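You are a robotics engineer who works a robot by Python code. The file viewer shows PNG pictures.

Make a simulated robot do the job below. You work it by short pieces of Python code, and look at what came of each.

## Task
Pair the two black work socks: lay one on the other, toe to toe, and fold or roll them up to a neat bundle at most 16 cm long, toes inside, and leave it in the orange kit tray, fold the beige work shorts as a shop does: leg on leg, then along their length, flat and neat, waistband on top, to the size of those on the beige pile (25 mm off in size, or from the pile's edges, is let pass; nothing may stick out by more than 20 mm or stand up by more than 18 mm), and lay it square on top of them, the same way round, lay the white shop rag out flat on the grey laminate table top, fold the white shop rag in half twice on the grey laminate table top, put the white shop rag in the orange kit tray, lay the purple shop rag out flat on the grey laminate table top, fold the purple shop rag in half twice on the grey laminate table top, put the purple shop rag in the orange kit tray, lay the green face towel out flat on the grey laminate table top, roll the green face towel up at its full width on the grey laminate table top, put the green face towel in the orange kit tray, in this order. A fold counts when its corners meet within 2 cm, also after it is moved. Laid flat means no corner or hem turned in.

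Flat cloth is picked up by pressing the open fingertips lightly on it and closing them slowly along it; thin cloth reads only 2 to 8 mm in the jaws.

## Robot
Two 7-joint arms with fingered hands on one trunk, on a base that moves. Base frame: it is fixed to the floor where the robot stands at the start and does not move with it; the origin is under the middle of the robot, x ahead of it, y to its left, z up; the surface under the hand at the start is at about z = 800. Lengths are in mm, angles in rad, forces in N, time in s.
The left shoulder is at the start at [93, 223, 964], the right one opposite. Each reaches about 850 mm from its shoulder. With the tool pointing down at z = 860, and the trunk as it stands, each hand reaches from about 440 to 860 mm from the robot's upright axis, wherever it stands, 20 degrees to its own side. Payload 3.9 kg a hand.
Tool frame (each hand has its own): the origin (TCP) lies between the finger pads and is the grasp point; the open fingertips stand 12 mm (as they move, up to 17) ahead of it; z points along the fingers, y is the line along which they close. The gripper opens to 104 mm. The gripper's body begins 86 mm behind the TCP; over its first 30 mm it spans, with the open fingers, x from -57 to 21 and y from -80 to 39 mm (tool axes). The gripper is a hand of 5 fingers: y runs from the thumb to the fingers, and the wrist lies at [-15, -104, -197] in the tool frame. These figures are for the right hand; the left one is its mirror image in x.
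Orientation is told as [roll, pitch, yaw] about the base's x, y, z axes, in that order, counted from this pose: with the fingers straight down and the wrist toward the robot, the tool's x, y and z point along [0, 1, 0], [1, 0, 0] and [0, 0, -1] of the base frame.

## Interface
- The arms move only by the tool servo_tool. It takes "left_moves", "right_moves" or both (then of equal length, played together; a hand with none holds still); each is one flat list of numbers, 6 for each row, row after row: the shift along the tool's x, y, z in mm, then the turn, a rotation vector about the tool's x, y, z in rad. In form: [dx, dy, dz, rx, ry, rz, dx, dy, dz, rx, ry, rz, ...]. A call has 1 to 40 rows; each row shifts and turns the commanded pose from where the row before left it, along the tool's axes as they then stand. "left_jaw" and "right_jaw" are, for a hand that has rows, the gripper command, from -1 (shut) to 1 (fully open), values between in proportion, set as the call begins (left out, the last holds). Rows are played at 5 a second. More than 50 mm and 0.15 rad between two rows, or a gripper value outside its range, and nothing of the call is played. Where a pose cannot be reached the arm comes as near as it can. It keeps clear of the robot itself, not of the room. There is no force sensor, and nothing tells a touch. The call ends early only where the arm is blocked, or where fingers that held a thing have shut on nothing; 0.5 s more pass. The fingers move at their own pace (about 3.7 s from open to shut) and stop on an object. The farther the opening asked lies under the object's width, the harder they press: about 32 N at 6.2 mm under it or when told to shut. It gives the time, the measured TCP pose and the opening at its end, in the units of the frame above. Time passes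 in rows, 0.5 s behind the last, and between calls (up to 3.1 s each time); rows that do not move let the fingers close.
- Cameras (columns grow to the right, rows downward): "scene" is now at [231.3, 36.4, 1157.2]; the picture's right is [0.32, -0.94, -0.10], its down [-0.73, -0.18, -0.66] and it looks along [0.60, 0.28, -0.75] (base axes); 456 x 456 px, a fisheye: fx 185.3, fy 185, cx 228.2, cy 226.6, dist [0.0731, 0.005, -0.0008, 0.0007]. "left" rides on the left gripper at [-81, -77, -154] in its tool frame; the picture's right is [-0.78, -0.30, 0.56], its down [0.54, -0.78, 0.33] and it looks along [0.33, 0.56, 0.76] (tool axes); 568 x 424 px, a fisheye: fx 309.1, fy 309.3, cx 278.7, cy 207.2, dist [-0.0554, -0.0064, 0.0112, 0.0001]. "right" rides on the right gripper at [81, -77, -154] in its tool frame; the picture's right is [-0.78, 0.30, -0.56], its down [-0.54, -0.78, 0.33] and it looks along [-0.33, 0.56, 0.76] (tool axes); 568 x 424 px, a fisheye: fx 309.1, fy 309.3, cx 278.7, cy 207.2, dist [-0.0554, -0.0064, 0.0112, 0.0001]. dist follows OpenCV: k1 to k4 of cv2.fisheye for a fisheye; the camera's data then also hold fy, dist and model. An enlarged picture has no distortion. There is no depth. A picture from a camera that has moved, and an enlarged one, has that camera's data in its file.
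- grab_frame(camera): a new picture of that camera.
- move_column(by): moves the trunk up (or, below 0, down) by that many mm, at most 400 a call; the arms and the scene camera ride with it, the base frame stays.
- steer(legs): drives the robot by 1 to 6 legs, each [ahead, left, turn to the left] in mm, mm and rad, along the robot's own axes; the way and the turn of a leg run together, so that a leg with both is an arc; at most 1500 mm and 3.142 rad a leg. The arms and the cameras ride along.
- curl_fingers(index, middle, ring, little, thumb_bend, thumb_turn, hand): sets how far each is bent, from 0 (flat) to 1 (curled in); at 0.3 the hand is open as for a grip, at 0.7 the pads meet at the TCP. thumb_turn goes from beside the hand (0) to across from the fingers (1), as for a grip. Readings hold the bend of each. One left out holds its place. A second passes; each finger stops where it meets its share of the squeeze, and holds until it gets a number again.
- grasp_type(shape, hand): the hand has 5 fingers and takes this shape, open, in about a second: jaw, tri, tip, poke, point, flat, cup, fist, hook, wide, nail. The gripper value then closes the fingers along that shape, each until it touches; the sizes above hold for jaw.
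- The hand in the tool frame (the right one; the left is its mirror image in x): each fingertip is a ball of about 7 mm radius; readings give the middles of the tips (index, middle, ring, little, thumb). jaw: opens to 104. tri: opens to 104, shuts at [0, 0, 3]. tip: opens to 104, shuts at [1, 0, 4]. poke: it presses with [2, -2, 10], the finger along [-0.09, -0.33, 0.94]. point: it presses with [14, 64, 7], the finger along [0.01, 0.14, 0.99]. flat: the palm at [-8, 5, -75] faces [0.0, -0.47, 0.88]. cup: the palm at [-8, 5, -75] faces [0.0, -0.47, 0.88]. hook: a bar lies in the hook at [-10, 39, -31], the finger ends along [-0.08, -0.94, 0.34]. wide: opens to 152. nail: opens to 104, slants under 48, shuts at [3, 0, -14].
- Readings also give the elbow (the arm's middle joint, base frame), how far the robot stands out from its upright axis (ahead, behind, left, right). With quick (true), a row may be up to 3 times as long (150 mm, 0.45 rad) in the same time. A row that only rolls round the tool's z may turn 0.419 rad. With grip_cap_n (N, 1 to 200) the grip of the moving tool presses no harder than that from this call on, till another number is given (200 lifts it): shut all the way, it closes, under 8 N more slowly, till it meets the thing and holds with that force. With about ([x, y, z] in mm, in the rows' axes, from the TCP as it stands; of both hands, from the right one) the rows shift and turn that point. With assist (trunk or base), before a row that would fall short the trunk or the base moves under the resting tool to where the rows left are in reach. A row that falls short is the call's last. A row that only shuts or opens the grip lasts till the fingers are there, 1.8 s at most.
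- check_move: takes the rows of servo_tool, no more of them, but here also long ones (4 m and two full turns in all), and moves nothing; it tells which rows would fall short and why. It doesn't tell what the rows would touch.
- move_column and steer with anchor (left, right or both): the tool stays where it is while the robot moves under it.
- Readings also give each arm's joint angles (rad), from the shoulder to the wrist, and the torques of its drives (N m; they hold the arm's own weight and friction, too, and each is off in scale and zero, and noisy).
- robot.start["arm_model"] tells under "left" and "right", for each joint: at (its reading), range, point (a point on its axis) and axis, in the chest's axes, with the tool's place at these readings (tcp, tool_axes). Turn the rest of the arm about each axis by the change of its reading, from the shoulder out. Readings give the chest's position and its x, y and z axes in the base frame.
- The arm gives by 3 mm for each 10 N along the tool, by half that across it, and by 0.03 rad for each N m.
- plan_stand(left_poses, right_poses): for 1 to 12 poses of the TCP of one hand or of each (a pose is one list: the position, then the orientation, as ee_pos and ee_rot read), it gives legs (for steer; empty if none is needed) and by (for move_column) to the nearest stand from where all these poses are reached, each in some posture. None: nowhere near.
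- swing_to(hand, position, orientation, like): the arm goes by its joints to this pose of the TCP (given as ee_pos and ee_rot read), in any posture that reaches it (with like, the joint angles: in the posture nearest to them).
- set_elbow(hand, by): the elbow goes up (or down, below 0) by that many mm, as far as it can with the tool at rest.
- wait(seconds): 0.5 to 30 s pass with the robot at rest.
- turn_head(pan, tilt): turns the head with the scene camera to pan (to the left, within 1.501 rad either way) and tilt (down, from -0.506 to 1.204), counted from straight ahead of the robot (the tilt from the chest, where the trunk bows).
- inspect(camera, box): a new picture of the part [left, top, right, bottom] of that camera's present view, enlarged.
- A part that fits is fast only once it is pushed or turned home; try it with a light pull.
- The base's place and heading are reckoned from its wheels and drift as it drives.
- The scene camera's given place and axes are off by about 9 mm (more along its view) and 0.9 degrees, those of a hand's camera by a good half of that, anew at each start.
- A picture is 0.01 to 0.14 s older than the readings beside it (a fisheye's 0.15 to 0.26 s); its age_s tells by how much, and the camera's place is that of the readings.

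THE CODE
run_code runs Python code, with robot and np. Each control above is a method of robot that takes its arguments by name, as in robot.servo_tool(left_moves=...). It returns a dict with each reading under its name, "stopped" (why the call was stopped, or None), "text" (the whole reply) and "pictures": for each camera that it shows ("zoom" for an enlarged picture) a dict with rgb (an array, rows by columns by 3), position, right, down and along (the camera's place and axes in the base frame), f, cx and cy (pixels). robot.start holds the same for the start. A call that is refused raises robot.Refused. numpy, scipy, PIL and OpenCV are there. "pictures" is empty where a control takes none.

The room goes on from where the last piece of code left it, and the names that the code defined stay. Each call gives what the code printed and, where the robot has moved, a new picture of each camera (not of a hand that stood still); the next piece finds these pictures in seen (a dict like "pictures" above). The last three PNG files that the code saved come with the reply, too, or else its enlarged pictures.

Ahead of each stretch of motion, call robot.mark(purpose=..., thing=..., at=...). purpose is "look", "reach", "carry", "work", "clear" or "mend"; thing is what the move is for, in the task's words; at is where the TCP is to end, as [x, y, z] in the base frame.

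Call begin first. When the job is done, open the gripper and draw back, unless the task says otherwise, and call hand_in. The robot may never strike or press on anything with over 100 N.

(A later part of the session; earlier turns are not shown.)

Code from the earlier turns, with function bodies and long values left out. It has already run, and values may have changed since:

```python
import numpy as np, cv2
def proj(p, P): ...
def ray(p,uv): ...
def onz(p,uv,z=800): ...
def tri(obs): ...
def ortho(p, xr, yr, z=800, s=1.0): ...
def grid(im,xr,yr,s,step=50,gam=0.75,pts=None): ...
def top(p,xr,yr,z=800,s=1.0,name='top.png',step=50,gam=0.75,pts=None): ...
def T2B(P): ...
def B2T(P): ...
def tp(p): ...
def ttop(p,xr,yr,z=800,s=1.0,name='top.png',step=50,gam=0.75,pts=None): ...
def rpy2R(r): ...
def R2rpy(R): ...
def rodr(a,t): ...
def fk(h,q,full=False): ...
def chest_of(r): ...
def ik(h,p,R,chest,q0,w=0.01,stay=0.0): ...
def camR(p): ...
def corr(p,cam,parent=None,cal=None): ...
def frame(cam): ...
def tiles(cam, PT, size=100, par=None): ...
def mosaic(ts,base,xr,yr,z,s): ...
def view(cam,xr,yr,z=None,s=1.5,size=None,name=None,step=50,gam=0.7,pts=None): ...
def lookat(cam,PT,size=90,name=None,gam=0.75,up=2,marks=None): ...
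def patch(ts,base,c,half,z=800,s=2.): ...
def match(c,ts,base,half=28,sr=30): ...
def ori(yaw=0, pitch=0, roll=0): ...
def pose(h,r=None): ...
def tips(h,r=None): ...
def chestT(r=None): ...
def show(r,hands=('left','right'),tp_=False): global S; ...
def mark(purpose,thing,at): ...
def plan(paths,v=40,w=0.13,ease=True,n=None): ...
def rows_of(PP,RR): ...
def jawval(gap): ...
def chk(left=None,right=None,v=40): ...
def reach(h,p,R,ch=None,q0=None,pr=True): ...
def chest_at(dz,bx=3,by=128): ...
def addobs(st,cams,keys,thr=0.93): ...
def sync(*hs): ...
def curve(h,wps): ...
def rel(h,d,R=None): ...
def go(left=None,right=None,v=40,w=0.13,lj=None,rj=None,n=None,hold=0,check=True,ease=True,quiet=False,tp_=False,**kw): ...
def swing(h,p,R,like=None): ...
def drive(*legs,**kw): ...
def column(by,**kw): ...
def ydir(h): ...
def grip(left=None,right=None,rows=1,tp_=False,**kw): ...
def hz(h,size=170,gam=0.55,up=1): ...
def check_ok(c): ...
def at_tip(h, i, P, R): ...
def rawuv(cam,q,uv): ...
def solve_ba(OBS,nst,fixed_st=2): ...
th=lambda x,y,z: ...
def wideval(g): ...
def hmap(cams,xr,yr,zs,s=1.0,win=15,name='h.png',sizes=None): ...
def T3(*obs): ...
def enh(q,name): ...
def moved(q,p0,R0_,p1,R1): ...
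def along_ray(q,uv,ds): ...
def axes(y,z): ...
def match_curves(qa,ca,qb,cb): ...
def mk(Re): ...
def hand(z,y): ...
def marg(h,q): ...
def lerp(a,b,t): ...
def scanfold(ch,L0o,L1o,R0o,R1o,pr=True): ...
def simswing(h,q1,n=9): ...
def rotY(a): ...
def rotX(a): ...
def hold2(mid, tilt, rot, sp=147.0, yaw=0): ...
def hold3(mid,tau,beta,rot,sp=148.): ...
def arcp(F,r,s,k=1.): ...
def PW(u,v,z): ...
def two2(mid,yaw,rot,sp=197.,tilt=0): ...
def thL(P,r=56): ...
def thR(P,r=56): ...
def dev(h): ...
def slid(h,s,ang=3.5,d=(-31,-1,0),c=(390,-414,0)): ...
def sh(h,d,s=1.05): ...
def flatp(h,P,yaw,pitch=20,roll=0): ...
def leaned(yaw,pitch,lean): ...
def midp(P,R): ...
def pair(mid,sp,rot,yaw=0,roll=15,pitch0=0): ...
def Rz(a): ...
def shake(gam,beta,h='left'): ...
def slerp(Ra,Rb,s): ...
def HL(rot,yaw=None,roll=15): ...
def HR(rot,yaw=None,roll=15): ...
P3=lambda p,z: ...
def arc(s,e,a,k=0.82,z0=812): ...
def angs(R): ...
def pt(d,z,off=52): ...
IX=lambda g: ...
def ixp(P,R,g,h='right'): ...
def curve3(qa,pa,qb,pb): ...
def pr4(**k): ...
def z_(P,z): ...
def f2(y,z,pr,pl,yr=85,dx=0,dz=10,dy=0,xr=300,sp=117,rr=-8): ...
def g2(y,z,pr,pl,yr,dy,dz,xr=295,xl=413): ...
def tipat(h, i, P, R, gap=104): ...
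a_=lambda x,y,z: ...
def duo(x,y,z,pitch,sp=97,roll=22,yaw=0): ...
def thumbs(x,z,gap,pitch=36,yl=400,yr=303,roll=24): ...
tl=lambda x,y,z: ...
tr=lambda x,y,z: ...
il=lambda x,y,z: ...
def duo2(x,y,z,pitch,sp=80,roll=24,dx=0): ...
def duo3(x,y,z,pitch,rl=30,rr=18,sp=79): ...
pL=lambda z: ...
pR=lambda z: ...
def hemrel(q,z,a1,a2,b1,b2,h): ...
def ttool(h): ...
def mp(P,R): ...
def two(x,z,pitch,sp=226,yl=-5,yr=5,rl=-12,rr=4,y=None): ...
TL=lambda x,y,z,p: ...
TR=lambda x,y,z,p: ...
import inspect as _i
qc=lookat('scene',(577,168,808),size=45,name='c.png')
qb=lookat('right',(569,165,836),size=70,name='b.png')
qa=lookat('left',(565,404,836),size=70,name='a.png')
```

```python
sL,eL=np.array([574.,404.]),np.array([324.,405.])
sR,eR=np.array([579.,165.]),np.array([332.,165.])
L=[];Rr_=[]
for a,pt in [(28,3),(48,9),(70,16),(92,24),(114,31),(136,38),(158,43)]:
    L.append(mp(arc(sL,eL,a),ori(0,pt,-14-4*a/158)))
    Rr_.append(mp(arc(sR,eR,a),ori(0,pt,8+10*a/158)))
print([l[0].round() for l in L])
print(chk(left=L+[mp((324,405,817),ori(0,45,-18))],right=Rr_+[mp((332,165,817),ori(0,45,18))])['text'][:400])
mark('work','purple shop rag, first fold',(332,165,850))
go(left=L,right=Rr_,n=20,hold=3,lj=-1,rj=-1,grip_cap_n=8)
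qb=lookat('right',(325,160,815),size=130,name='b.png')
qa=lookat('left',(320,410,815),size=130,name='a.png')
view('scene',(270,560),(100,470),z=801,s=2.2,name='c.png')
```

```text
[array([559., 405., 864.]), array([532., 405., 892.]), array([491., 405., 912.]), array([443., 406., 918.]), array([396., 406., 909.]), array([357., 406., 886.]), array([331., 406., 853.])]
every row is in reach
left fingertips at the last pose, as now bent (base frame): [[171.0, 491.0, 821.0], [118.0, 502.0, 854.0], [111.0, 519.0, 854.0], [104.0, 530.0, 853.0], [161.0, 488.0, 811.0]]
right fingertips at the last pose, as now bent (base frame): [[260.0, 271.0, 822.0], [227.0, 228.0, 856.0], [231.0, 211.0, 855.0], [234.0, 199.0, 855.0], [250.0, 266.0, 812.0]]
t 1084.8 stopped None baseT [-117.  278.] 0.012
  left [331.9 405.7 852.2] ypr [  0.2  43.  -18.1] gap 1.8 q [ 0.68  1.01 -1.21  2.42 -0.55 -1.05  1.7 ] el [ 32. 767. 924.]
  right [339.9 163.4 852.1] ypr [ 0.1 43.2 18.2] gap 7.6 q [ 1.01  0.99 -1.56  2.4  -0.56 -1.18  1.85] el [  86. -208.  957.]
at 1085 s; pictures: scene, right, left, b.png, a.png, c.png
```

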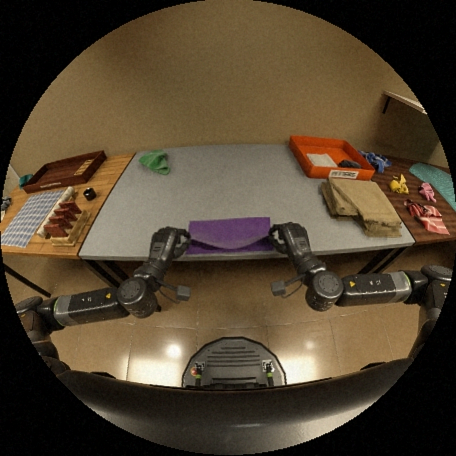

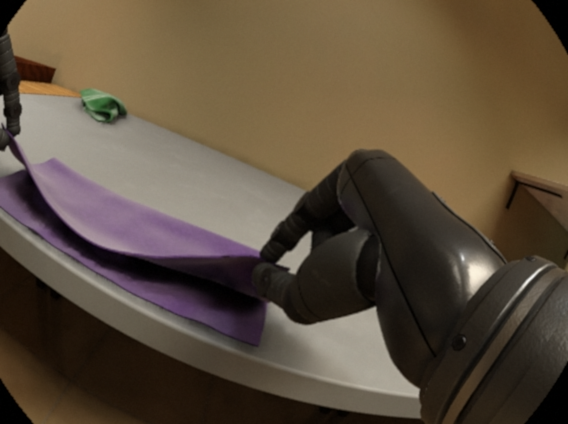

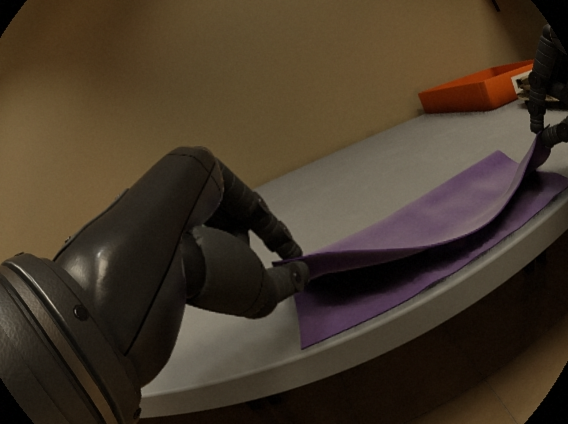

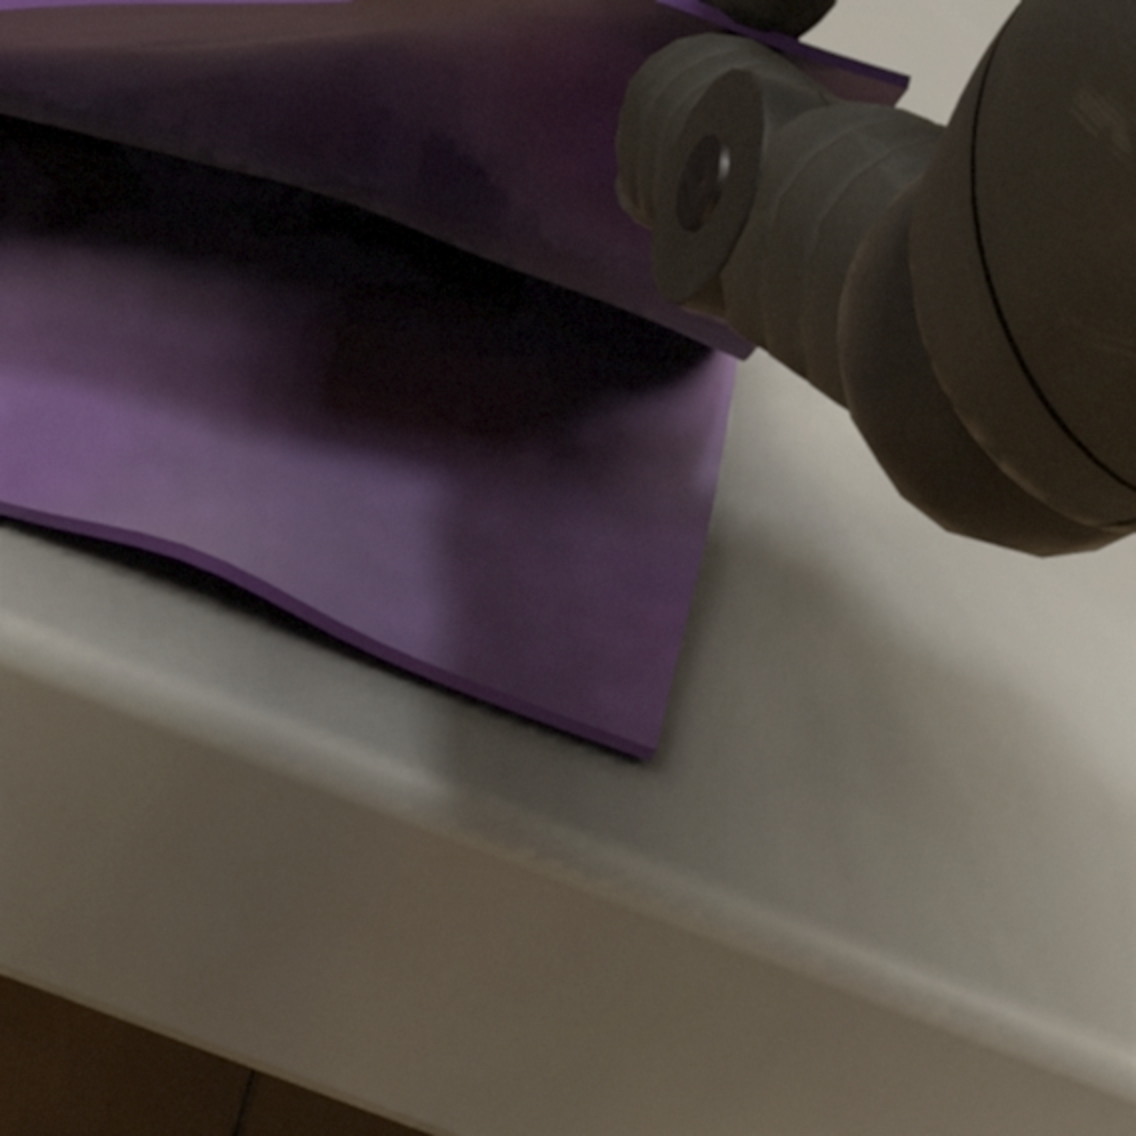

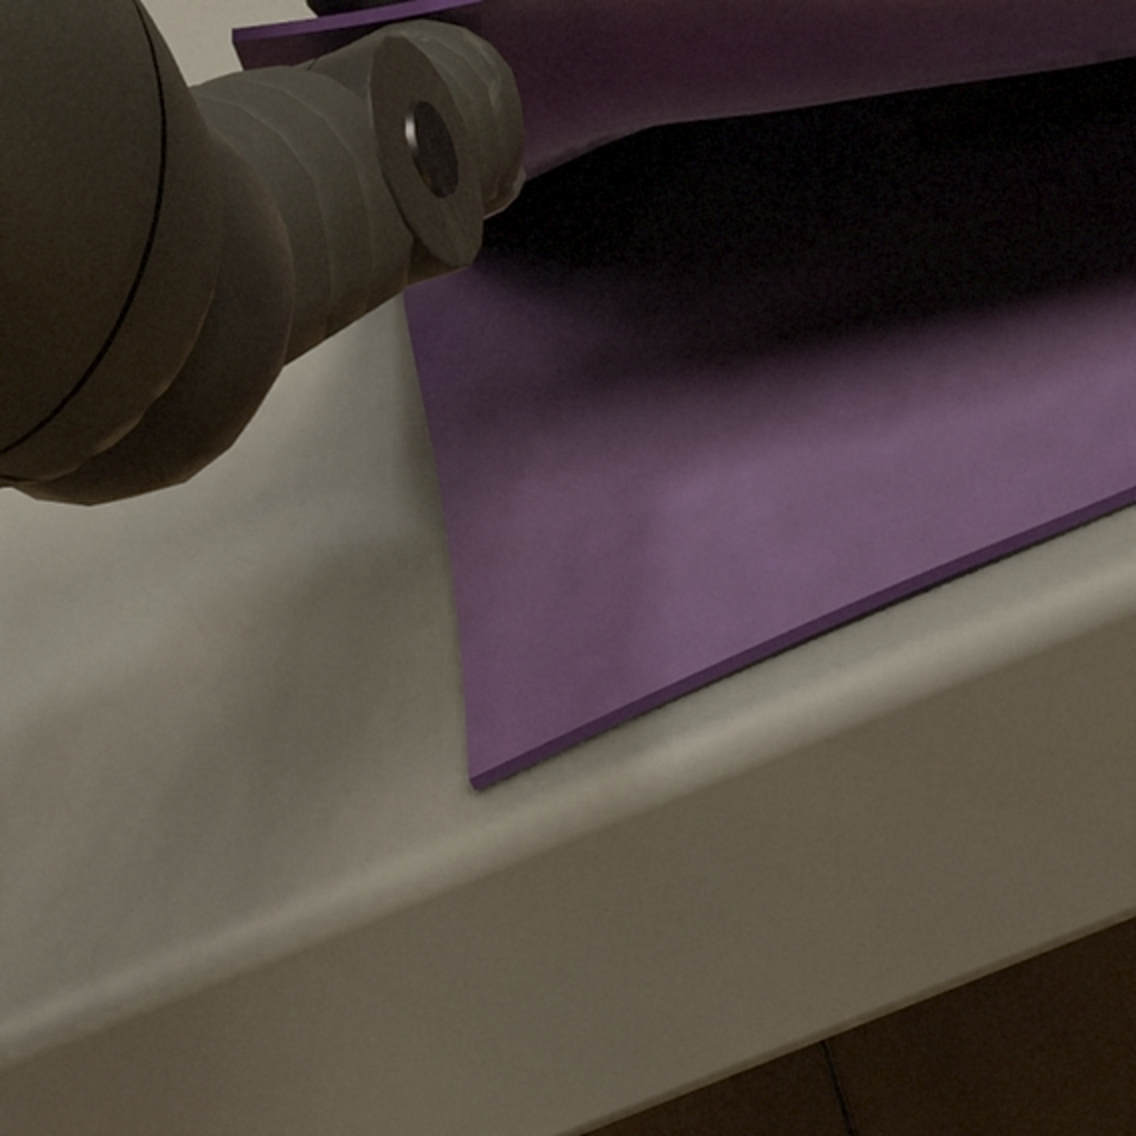

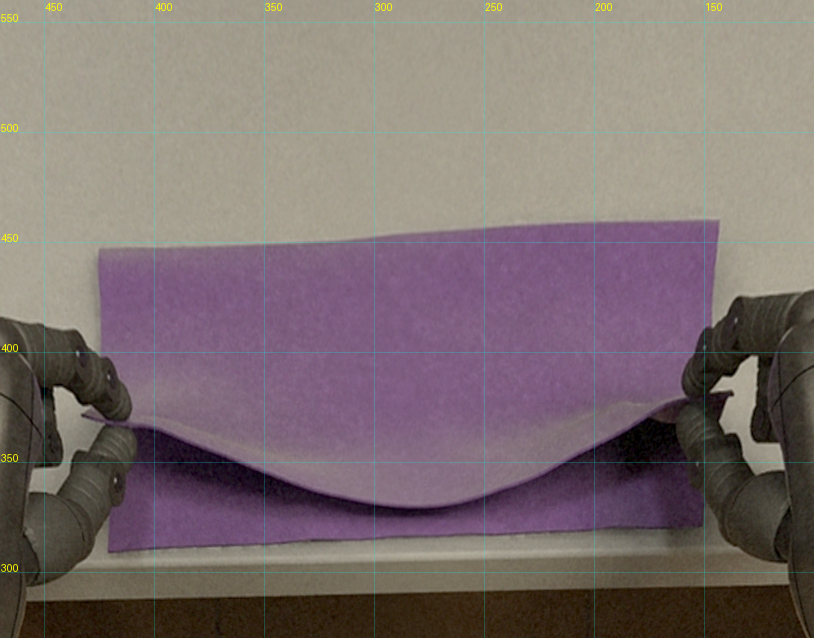

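```python
print('lower R',onz(qb,(652,755),801),'lower L',onz(qa,(476,785),801))
print('edge R',onz(qb,(600,870),798),'edge L',onz(qa,(500,855),798))
qc=lookat('scene',(335,285,840),size=220,name='c.png')
print(tips('left')[[0,4]],tips('right')[[0,4]])
```

```text
lower R [318.89 148.88 801.  ] lower L [310.65 422.79 801.  ]
edge R [309.16 150.83 798.  ] edge L [306.37 422.54 798.  ]
[[337.91 402.51 853.35]
 [328.92 404.12 845.24]] [[345.64 165.27 854.15]
 [335.4  163.48 844.46]]
at 1085 s; pictures: c.png
```

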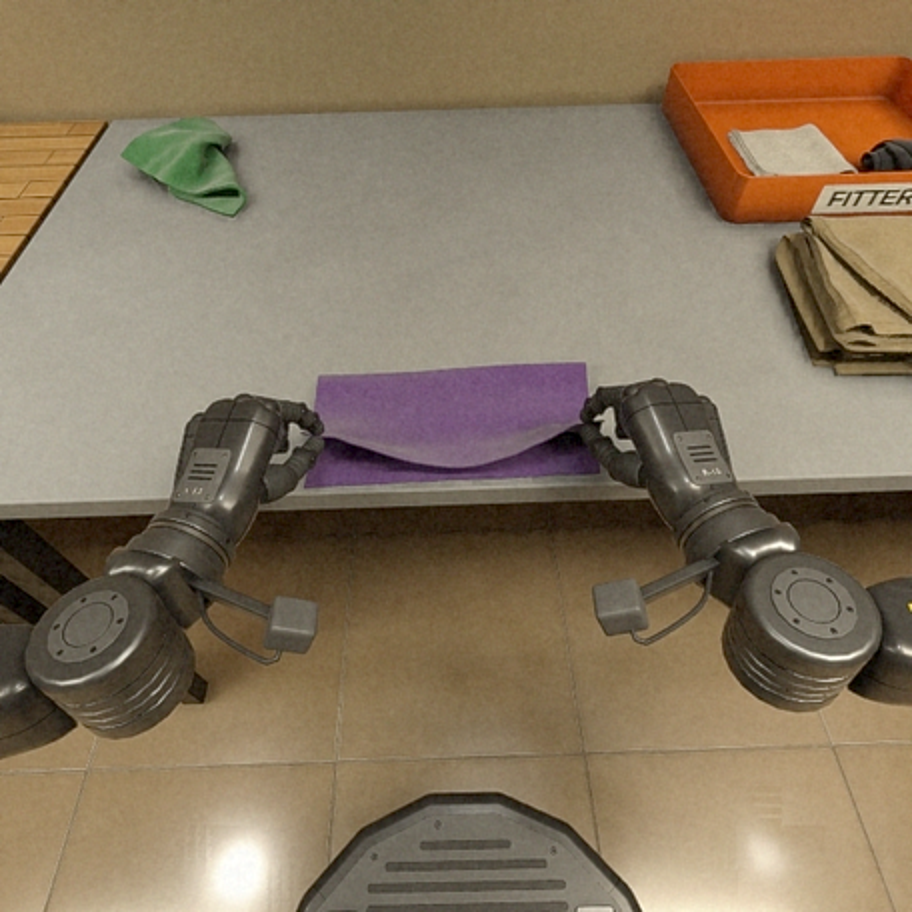

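```python
RL=ori(0,45,-18);RR=ori(0,45,18)
mark('work','purple shop rag, first fold',(328,164,817))
go(left=[mp((324,406,834),RL),mp((320.5,406.5,818),RL)],right=[mp((331,164,834),RR),mp((327,164,818),RR)],n=4,hold=2)
print(tips('left')[[0,4]],tips('right')[[0,4]])
qb=lookat('right',(325,160,808),size=100,name='b.png')
qa=lookat('left',(320,410,808),size=100,name='a.png')
view('scene',(270,560),(100,470),z=801,s=2.2,name='c.png')
```

```text
t 1086.1 stopped None baseT [-117.  278.] 0.012
  left [319.2 407.1 819.8] ypr [  0.2  44.8 -18.1] gap 1.8 q [ 0.56  1.   -1.23  2.36 -0.76 -1.02  1.8 ] el [ 14. 766. 910.]
  right [325.6 162.7 820.2] ypr [-0.  44.8 18.3] gap 7.6 q [ 0.9   0.98 -1.6   2.35 -0.75 -1.18  1.92] el [  73. -206.  938.]
[[325.19 403.93 821.14]
 [316.46 405.54 812.75]] [[331.26 164.52 822.42]
 [321.3  162.75 812.44]]
at 1086 s; pictures: scene, right, left, b.png, a.png, c.png
```

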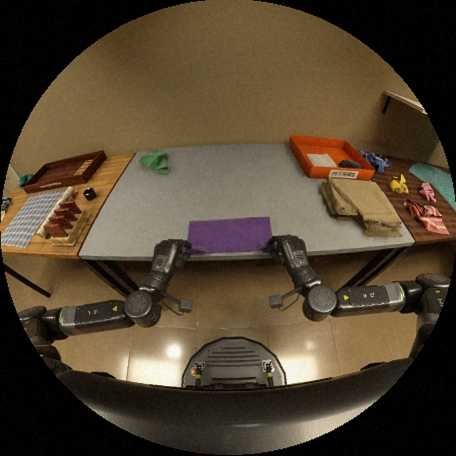

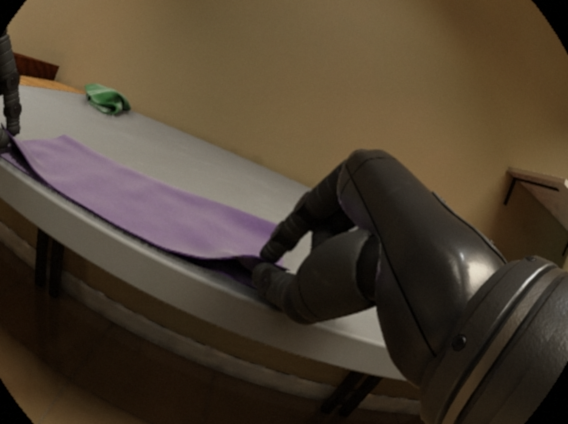

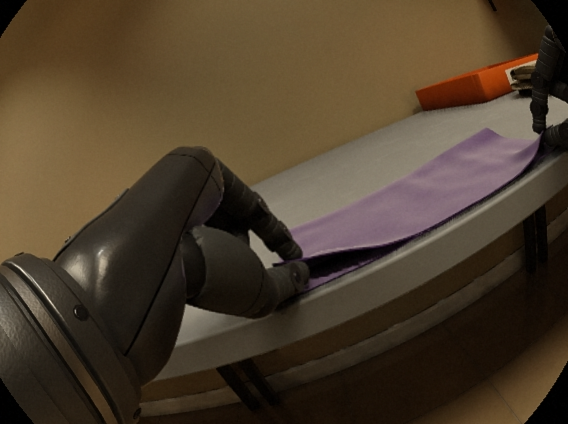

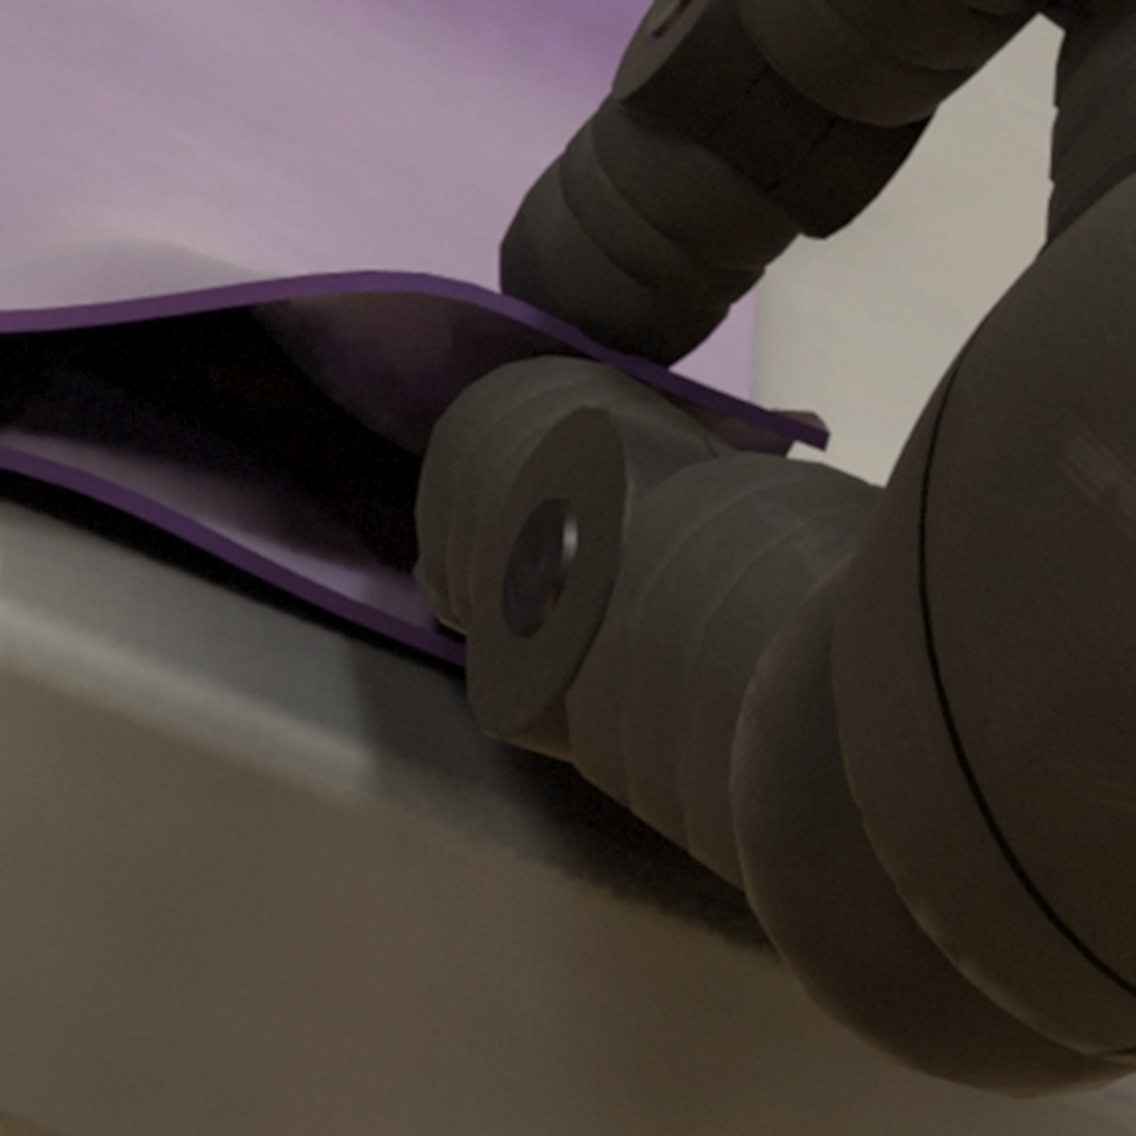

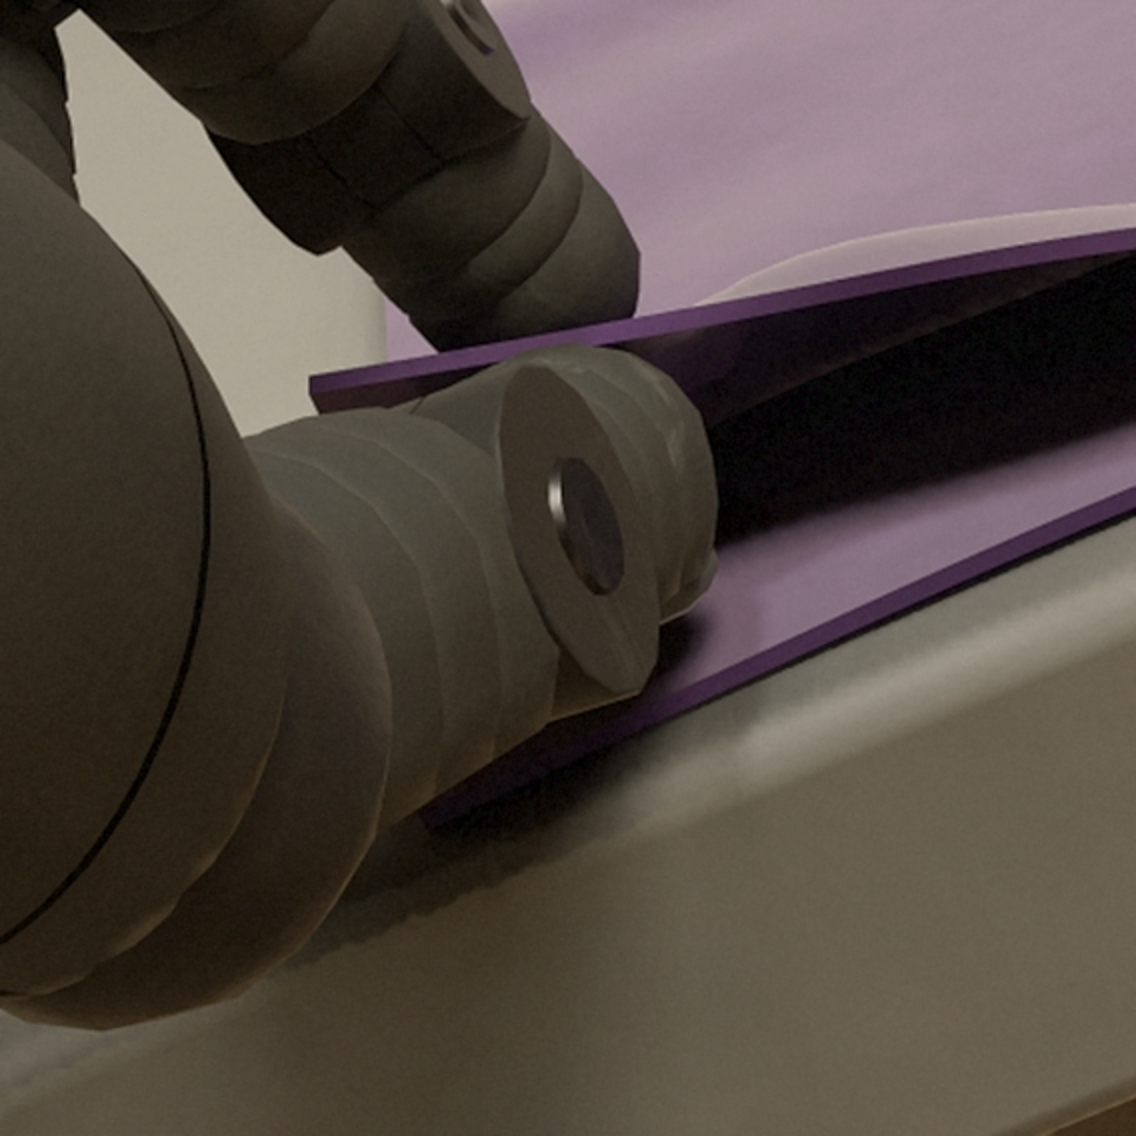

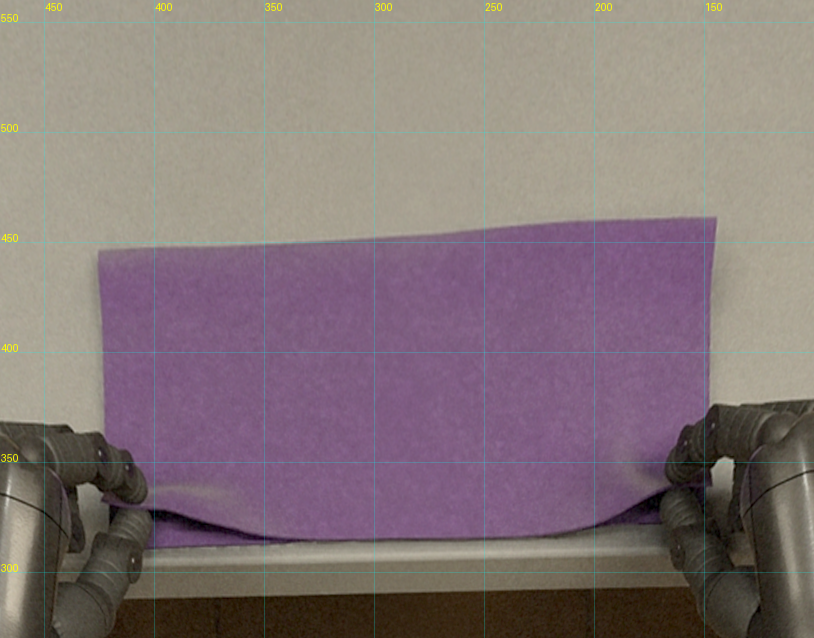

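```python
mark('clear','purple shop rag',(290,160,835))
go(left=[mp((322,407,822),RL)],right=[mp((328.5,163.5,822),RR)],n=2,hold=1,lj=jawval(16),rj=jawval(16),grip_cap_n=200,quiet=True)
go(left=[mp((304,410,823),RL),mp((288,412,840),ori(0,40,-18))],right=[mp((310,161,823),RR),mp((296,160,840),ori(0,40,18))],n=5,hold=4)
qb=lookat('right',(335,165,803),size=130,name='b.png')
qa=lookat('left',(325,410,803),size=130,name='a.png')
view('scene',(270,560),(100,470),z=803,s=2.2,name='c.png')
```

```text
t 1089.2 stopped None baseT [-117.  278.] 0.012
  left [288.6 413.2 839.3] ypr [  0.3  40.5 -18.1] gap 14.2 q [ 0.59  1.08 -1.24  2.51 -0.63 -1.1   1.74] el [  8. 779. 931.]
  right [294.4 158.6 842.7] ypr [-0.  40.1 18.3] gap 18.0 q [ 0.93  1.03 -1.6   2.5  -0.61 -1.25  1.84] el [  67. -217.  954.]
    left stands off its aim by [ 2.8  0.1 -3.2]
at 1089 s; pictures: scene, right, left, b.png, a.png, c.png
```

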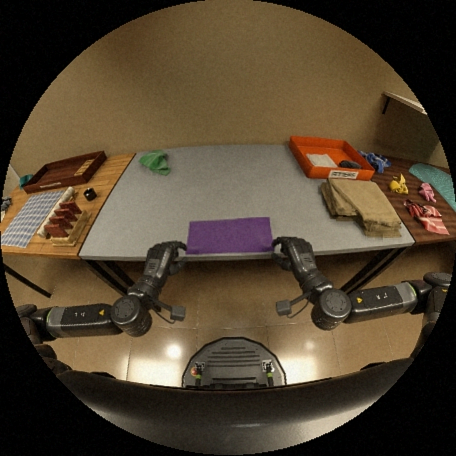

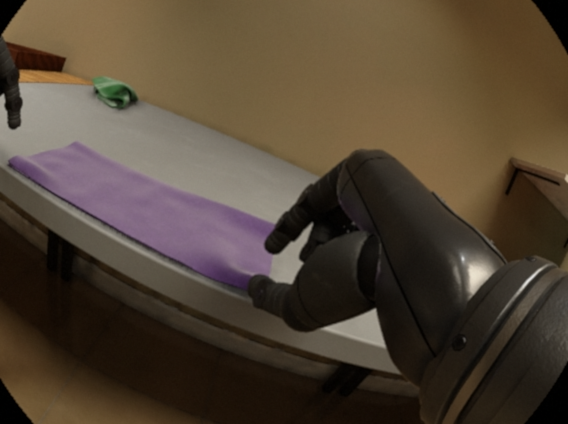

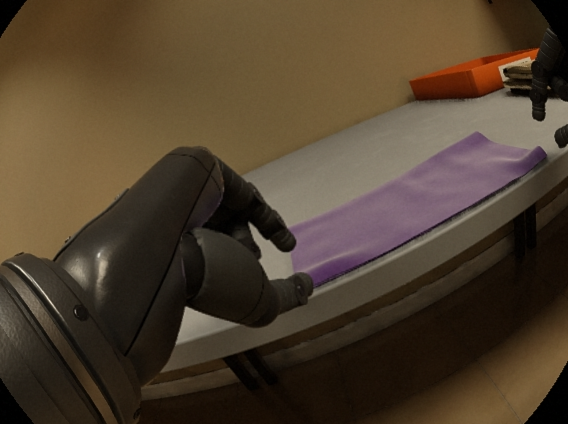

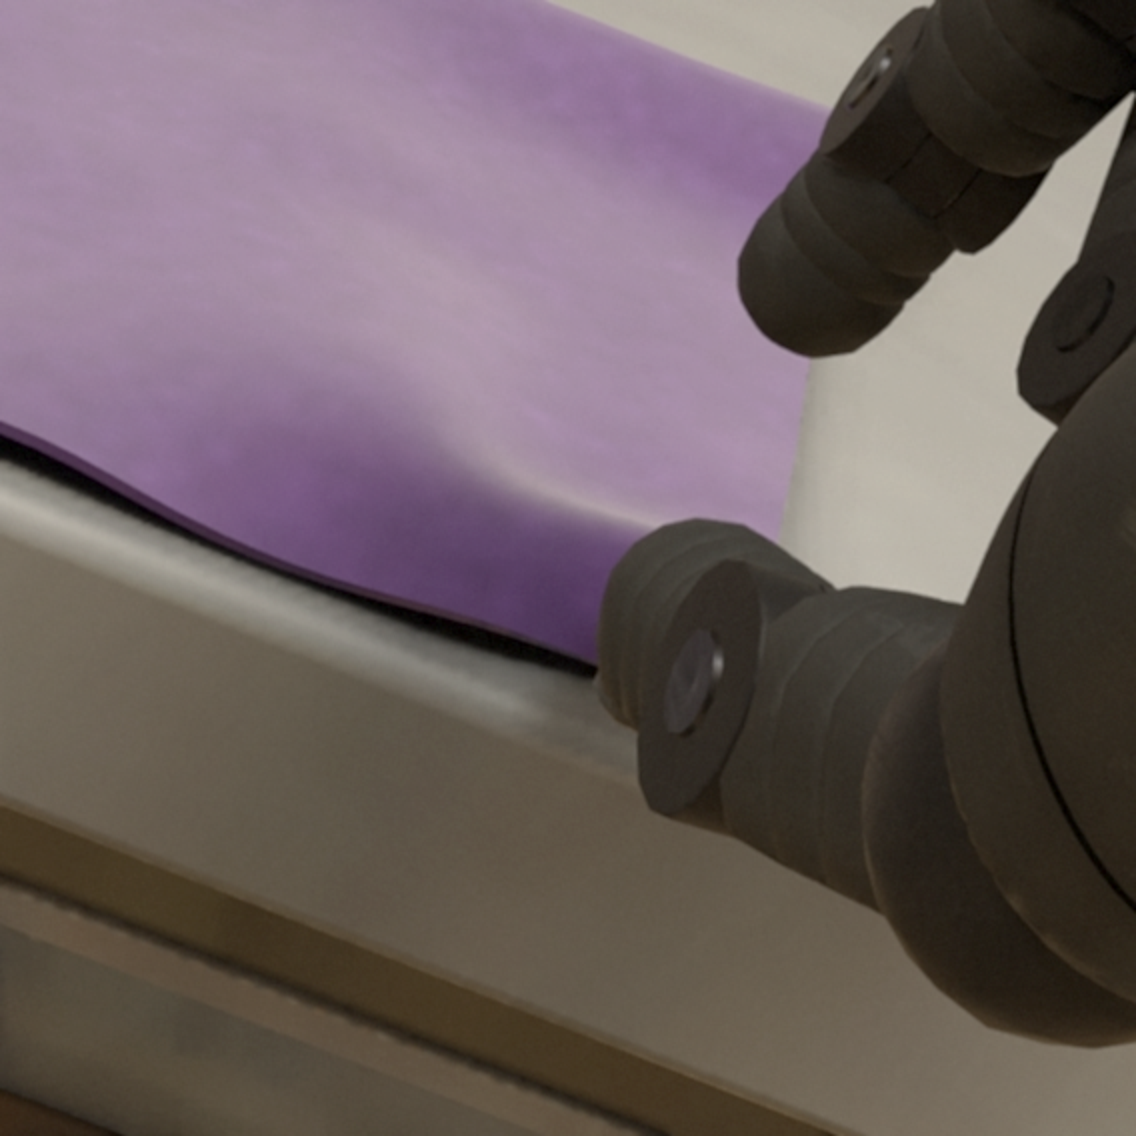

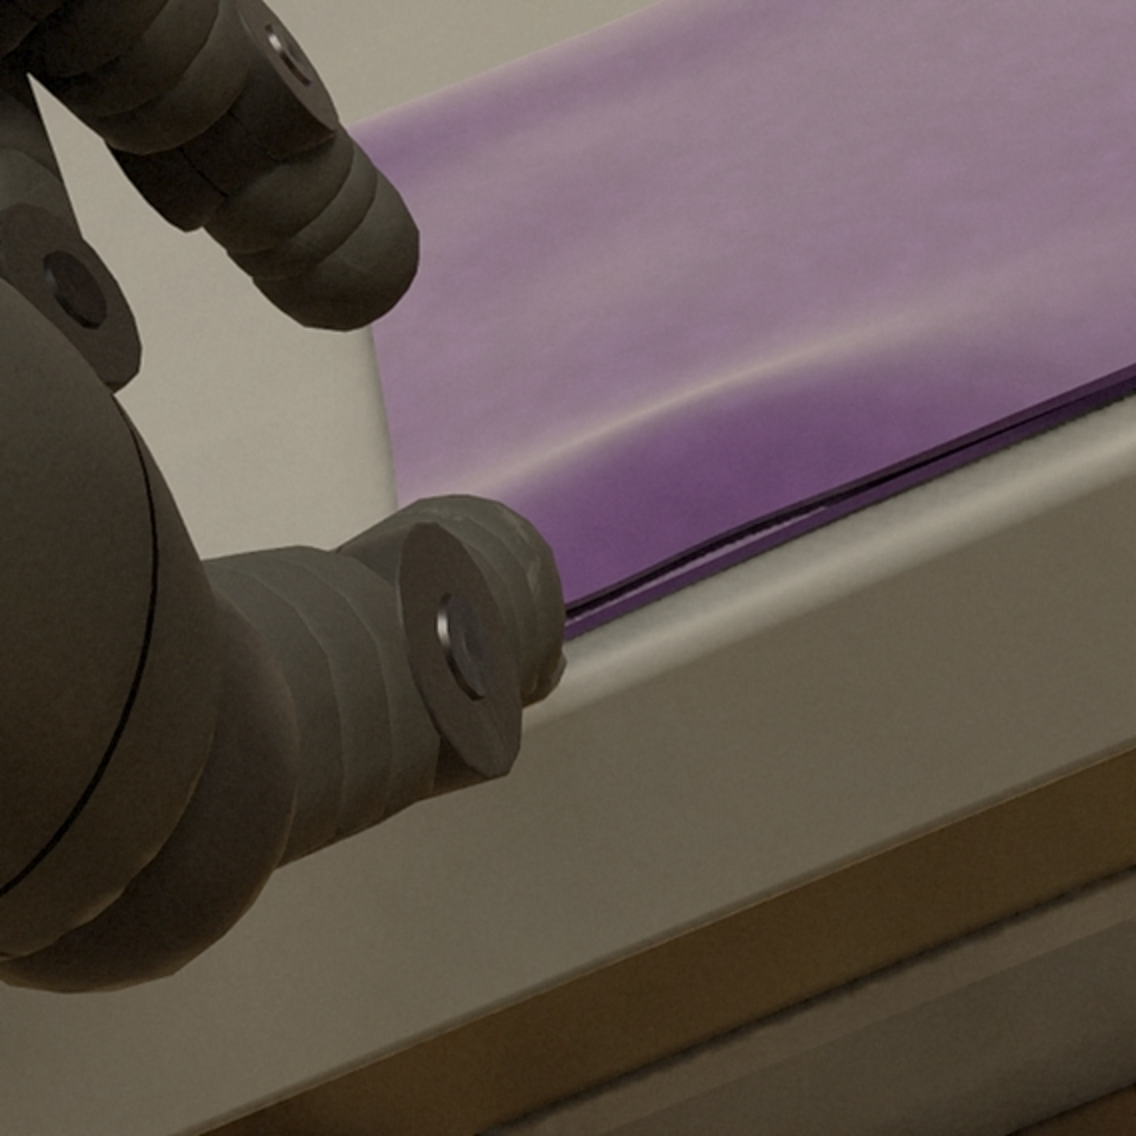

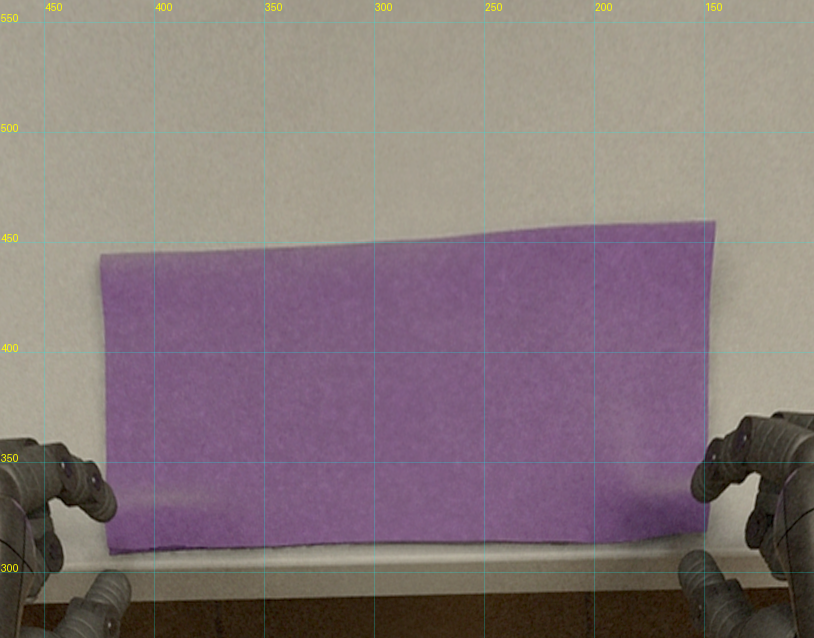

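```python
import dis,types
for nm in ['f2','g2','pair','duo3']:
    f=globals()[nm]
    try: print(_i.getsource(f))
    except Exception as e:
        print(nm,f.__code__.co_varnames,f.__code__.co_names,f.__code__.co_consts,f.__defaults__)
G={k:v for k,v in globals().items() if isinstance(v,np.ndarray) and v.shape==(3,3) and not k.startswith('_')}
for k,v in G.items():
    try: print(k,np.round(angs(v),0),end='; ')
    except Exception as e: pass
print()
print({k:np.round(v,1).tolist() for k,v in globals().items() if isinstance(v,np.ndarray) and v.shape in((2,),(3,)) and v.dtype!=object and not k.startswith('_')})
```

```text
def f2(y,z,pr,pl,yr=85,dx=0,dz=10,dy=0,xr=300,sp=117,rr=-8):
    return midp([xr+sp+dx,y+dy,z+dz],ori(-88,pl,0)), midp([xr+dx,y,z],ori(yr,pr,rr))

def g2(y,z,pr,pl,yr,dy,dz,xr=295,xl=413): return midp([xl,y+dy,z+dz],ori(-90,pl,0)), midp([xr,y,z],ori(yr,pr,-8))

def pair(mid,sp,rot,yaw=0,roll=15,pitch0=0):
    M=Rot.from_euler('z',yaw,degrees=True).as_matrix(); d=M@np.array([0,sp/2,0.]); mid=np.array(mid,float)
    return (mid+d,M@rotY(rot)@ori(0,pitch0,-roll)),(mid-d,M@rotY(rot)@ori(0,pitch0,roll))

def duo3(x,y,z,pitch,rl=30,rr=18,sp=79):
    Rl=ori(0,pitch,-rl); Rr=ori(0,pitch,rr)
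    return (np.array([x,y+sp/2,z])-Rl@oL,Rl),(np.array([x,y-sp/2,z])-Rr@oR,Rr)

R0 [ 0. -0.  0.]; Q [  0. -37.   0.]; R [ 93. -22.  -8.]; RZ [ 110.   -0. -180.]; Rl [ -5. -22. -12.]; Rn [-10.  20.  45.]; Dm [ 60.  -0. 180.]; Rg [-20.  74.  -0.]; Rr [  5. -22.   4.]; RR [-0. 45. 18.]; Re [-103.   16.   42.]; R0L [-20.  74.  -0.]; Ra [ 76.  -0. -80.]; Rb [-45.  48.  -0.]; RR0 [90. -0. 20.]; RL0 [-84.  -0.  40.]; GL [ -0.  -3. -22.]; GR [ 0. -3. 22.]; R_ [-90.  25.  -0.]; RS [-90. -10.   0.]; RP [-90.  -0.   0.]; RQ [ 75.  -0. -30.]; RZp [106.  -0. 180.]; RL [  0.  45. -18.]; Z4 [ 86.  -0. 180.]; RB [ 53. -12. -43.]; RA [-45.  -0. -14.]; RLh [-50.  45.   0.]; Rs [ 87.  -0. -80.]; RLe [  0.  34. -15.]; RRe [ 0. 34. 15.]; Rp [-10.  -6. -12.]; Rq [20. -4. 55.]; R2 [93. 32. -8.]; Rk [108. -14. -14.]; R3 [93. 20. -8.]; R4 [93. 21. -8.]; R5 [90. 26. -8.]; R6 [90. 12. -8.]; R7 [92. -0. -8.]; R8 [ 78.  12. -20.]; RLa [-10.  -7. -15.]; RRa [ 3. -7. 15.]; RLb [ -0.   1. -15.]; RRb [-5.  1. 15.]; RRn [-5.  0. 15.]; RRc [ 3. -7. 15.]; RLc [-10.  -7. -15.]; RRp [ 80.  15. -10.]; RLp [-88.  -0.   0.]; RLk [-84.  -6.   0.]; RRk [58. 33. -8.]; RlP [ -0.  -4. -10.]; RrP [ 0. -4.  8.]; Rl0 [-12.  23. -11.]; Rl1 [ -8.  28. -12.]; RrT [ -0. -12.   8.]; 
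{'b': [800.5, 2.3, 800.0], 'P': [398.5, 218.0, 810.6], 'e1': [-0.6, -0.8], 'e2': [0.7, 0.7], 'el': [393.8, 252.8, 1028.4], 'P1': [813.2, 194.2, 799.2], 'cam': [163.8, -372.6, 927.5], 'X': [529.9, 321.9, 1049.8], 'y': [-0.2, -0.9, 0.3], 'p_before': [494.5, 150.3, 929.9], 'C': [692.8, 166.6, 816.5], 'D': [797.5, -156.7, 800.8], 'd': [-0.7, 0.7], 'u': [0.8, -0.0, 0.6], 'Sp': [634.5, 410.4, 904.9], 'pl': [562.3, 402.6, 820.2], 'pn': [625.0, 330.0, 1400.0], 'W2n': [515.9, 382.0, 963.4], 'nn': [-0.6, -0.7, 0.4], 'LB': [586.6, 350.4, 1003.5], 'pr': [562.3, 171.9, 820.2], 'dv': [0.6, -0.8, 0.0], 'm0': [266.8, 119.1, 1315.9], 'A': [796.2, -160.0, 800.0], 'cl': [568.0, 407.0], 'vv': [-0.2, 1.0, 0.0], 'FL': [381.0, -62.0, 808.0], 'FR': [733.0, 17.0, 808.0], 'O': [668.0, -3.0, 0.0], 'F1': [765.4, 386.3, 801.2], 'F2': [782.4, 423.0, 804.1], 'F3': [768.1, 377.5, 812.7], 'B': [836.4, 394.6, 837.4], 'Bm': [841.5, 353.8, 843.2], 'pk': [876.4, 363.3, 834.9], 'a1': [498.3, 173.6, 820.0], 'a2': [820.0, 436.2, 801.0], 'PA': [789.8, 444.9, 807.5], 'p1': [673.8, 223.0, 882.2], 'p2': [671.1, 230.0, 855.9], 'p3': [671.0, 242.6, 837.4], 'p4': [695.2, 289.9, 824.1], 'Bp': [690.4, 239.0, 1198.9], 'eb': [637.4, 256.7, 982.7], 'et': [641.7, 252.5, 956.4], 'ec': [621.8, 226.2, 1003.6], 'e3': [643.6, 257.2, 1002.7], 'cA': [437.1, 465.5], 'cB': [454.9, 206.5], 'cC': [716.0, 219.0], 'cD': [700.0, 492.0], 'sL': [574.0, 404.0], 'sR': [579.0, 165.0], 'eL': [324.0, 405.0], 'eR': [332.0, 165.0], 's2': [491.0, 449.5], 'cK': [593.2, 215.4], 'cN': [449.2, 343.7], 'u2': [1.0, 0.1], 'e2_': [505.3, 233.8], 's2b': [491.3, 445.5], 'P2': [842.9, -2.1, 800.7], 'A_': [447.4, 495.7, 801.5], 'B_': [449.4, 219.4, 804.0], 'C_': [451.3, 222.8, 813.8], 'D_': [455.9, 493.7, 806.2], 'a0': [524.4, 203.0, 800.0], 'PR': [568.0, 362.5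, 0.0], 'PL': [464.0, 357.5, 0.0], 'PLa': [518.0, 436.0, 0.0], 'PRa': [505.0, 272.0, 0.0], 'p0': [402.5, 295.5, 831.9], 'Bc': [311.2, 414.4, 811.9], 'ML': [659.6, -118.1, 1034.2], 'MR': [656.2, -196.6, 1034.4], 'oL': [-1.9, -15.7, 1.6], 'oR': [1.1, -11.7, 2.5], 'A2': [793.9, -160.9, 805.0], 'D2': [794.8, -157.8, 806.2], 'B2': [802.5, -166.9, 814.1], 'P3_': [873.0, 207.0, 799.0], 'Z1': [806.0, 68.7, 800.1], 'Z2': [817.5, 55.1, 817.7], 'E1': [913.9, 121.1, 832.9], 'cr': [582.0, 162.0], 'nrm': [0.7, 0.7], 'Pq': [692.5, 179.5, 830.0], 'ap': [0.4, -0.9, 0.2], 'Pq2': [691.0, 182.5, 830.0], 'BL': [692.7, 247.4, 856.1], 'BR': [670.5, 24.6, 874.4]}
at 1089 s; pictures: none, as the robot has not moved
```

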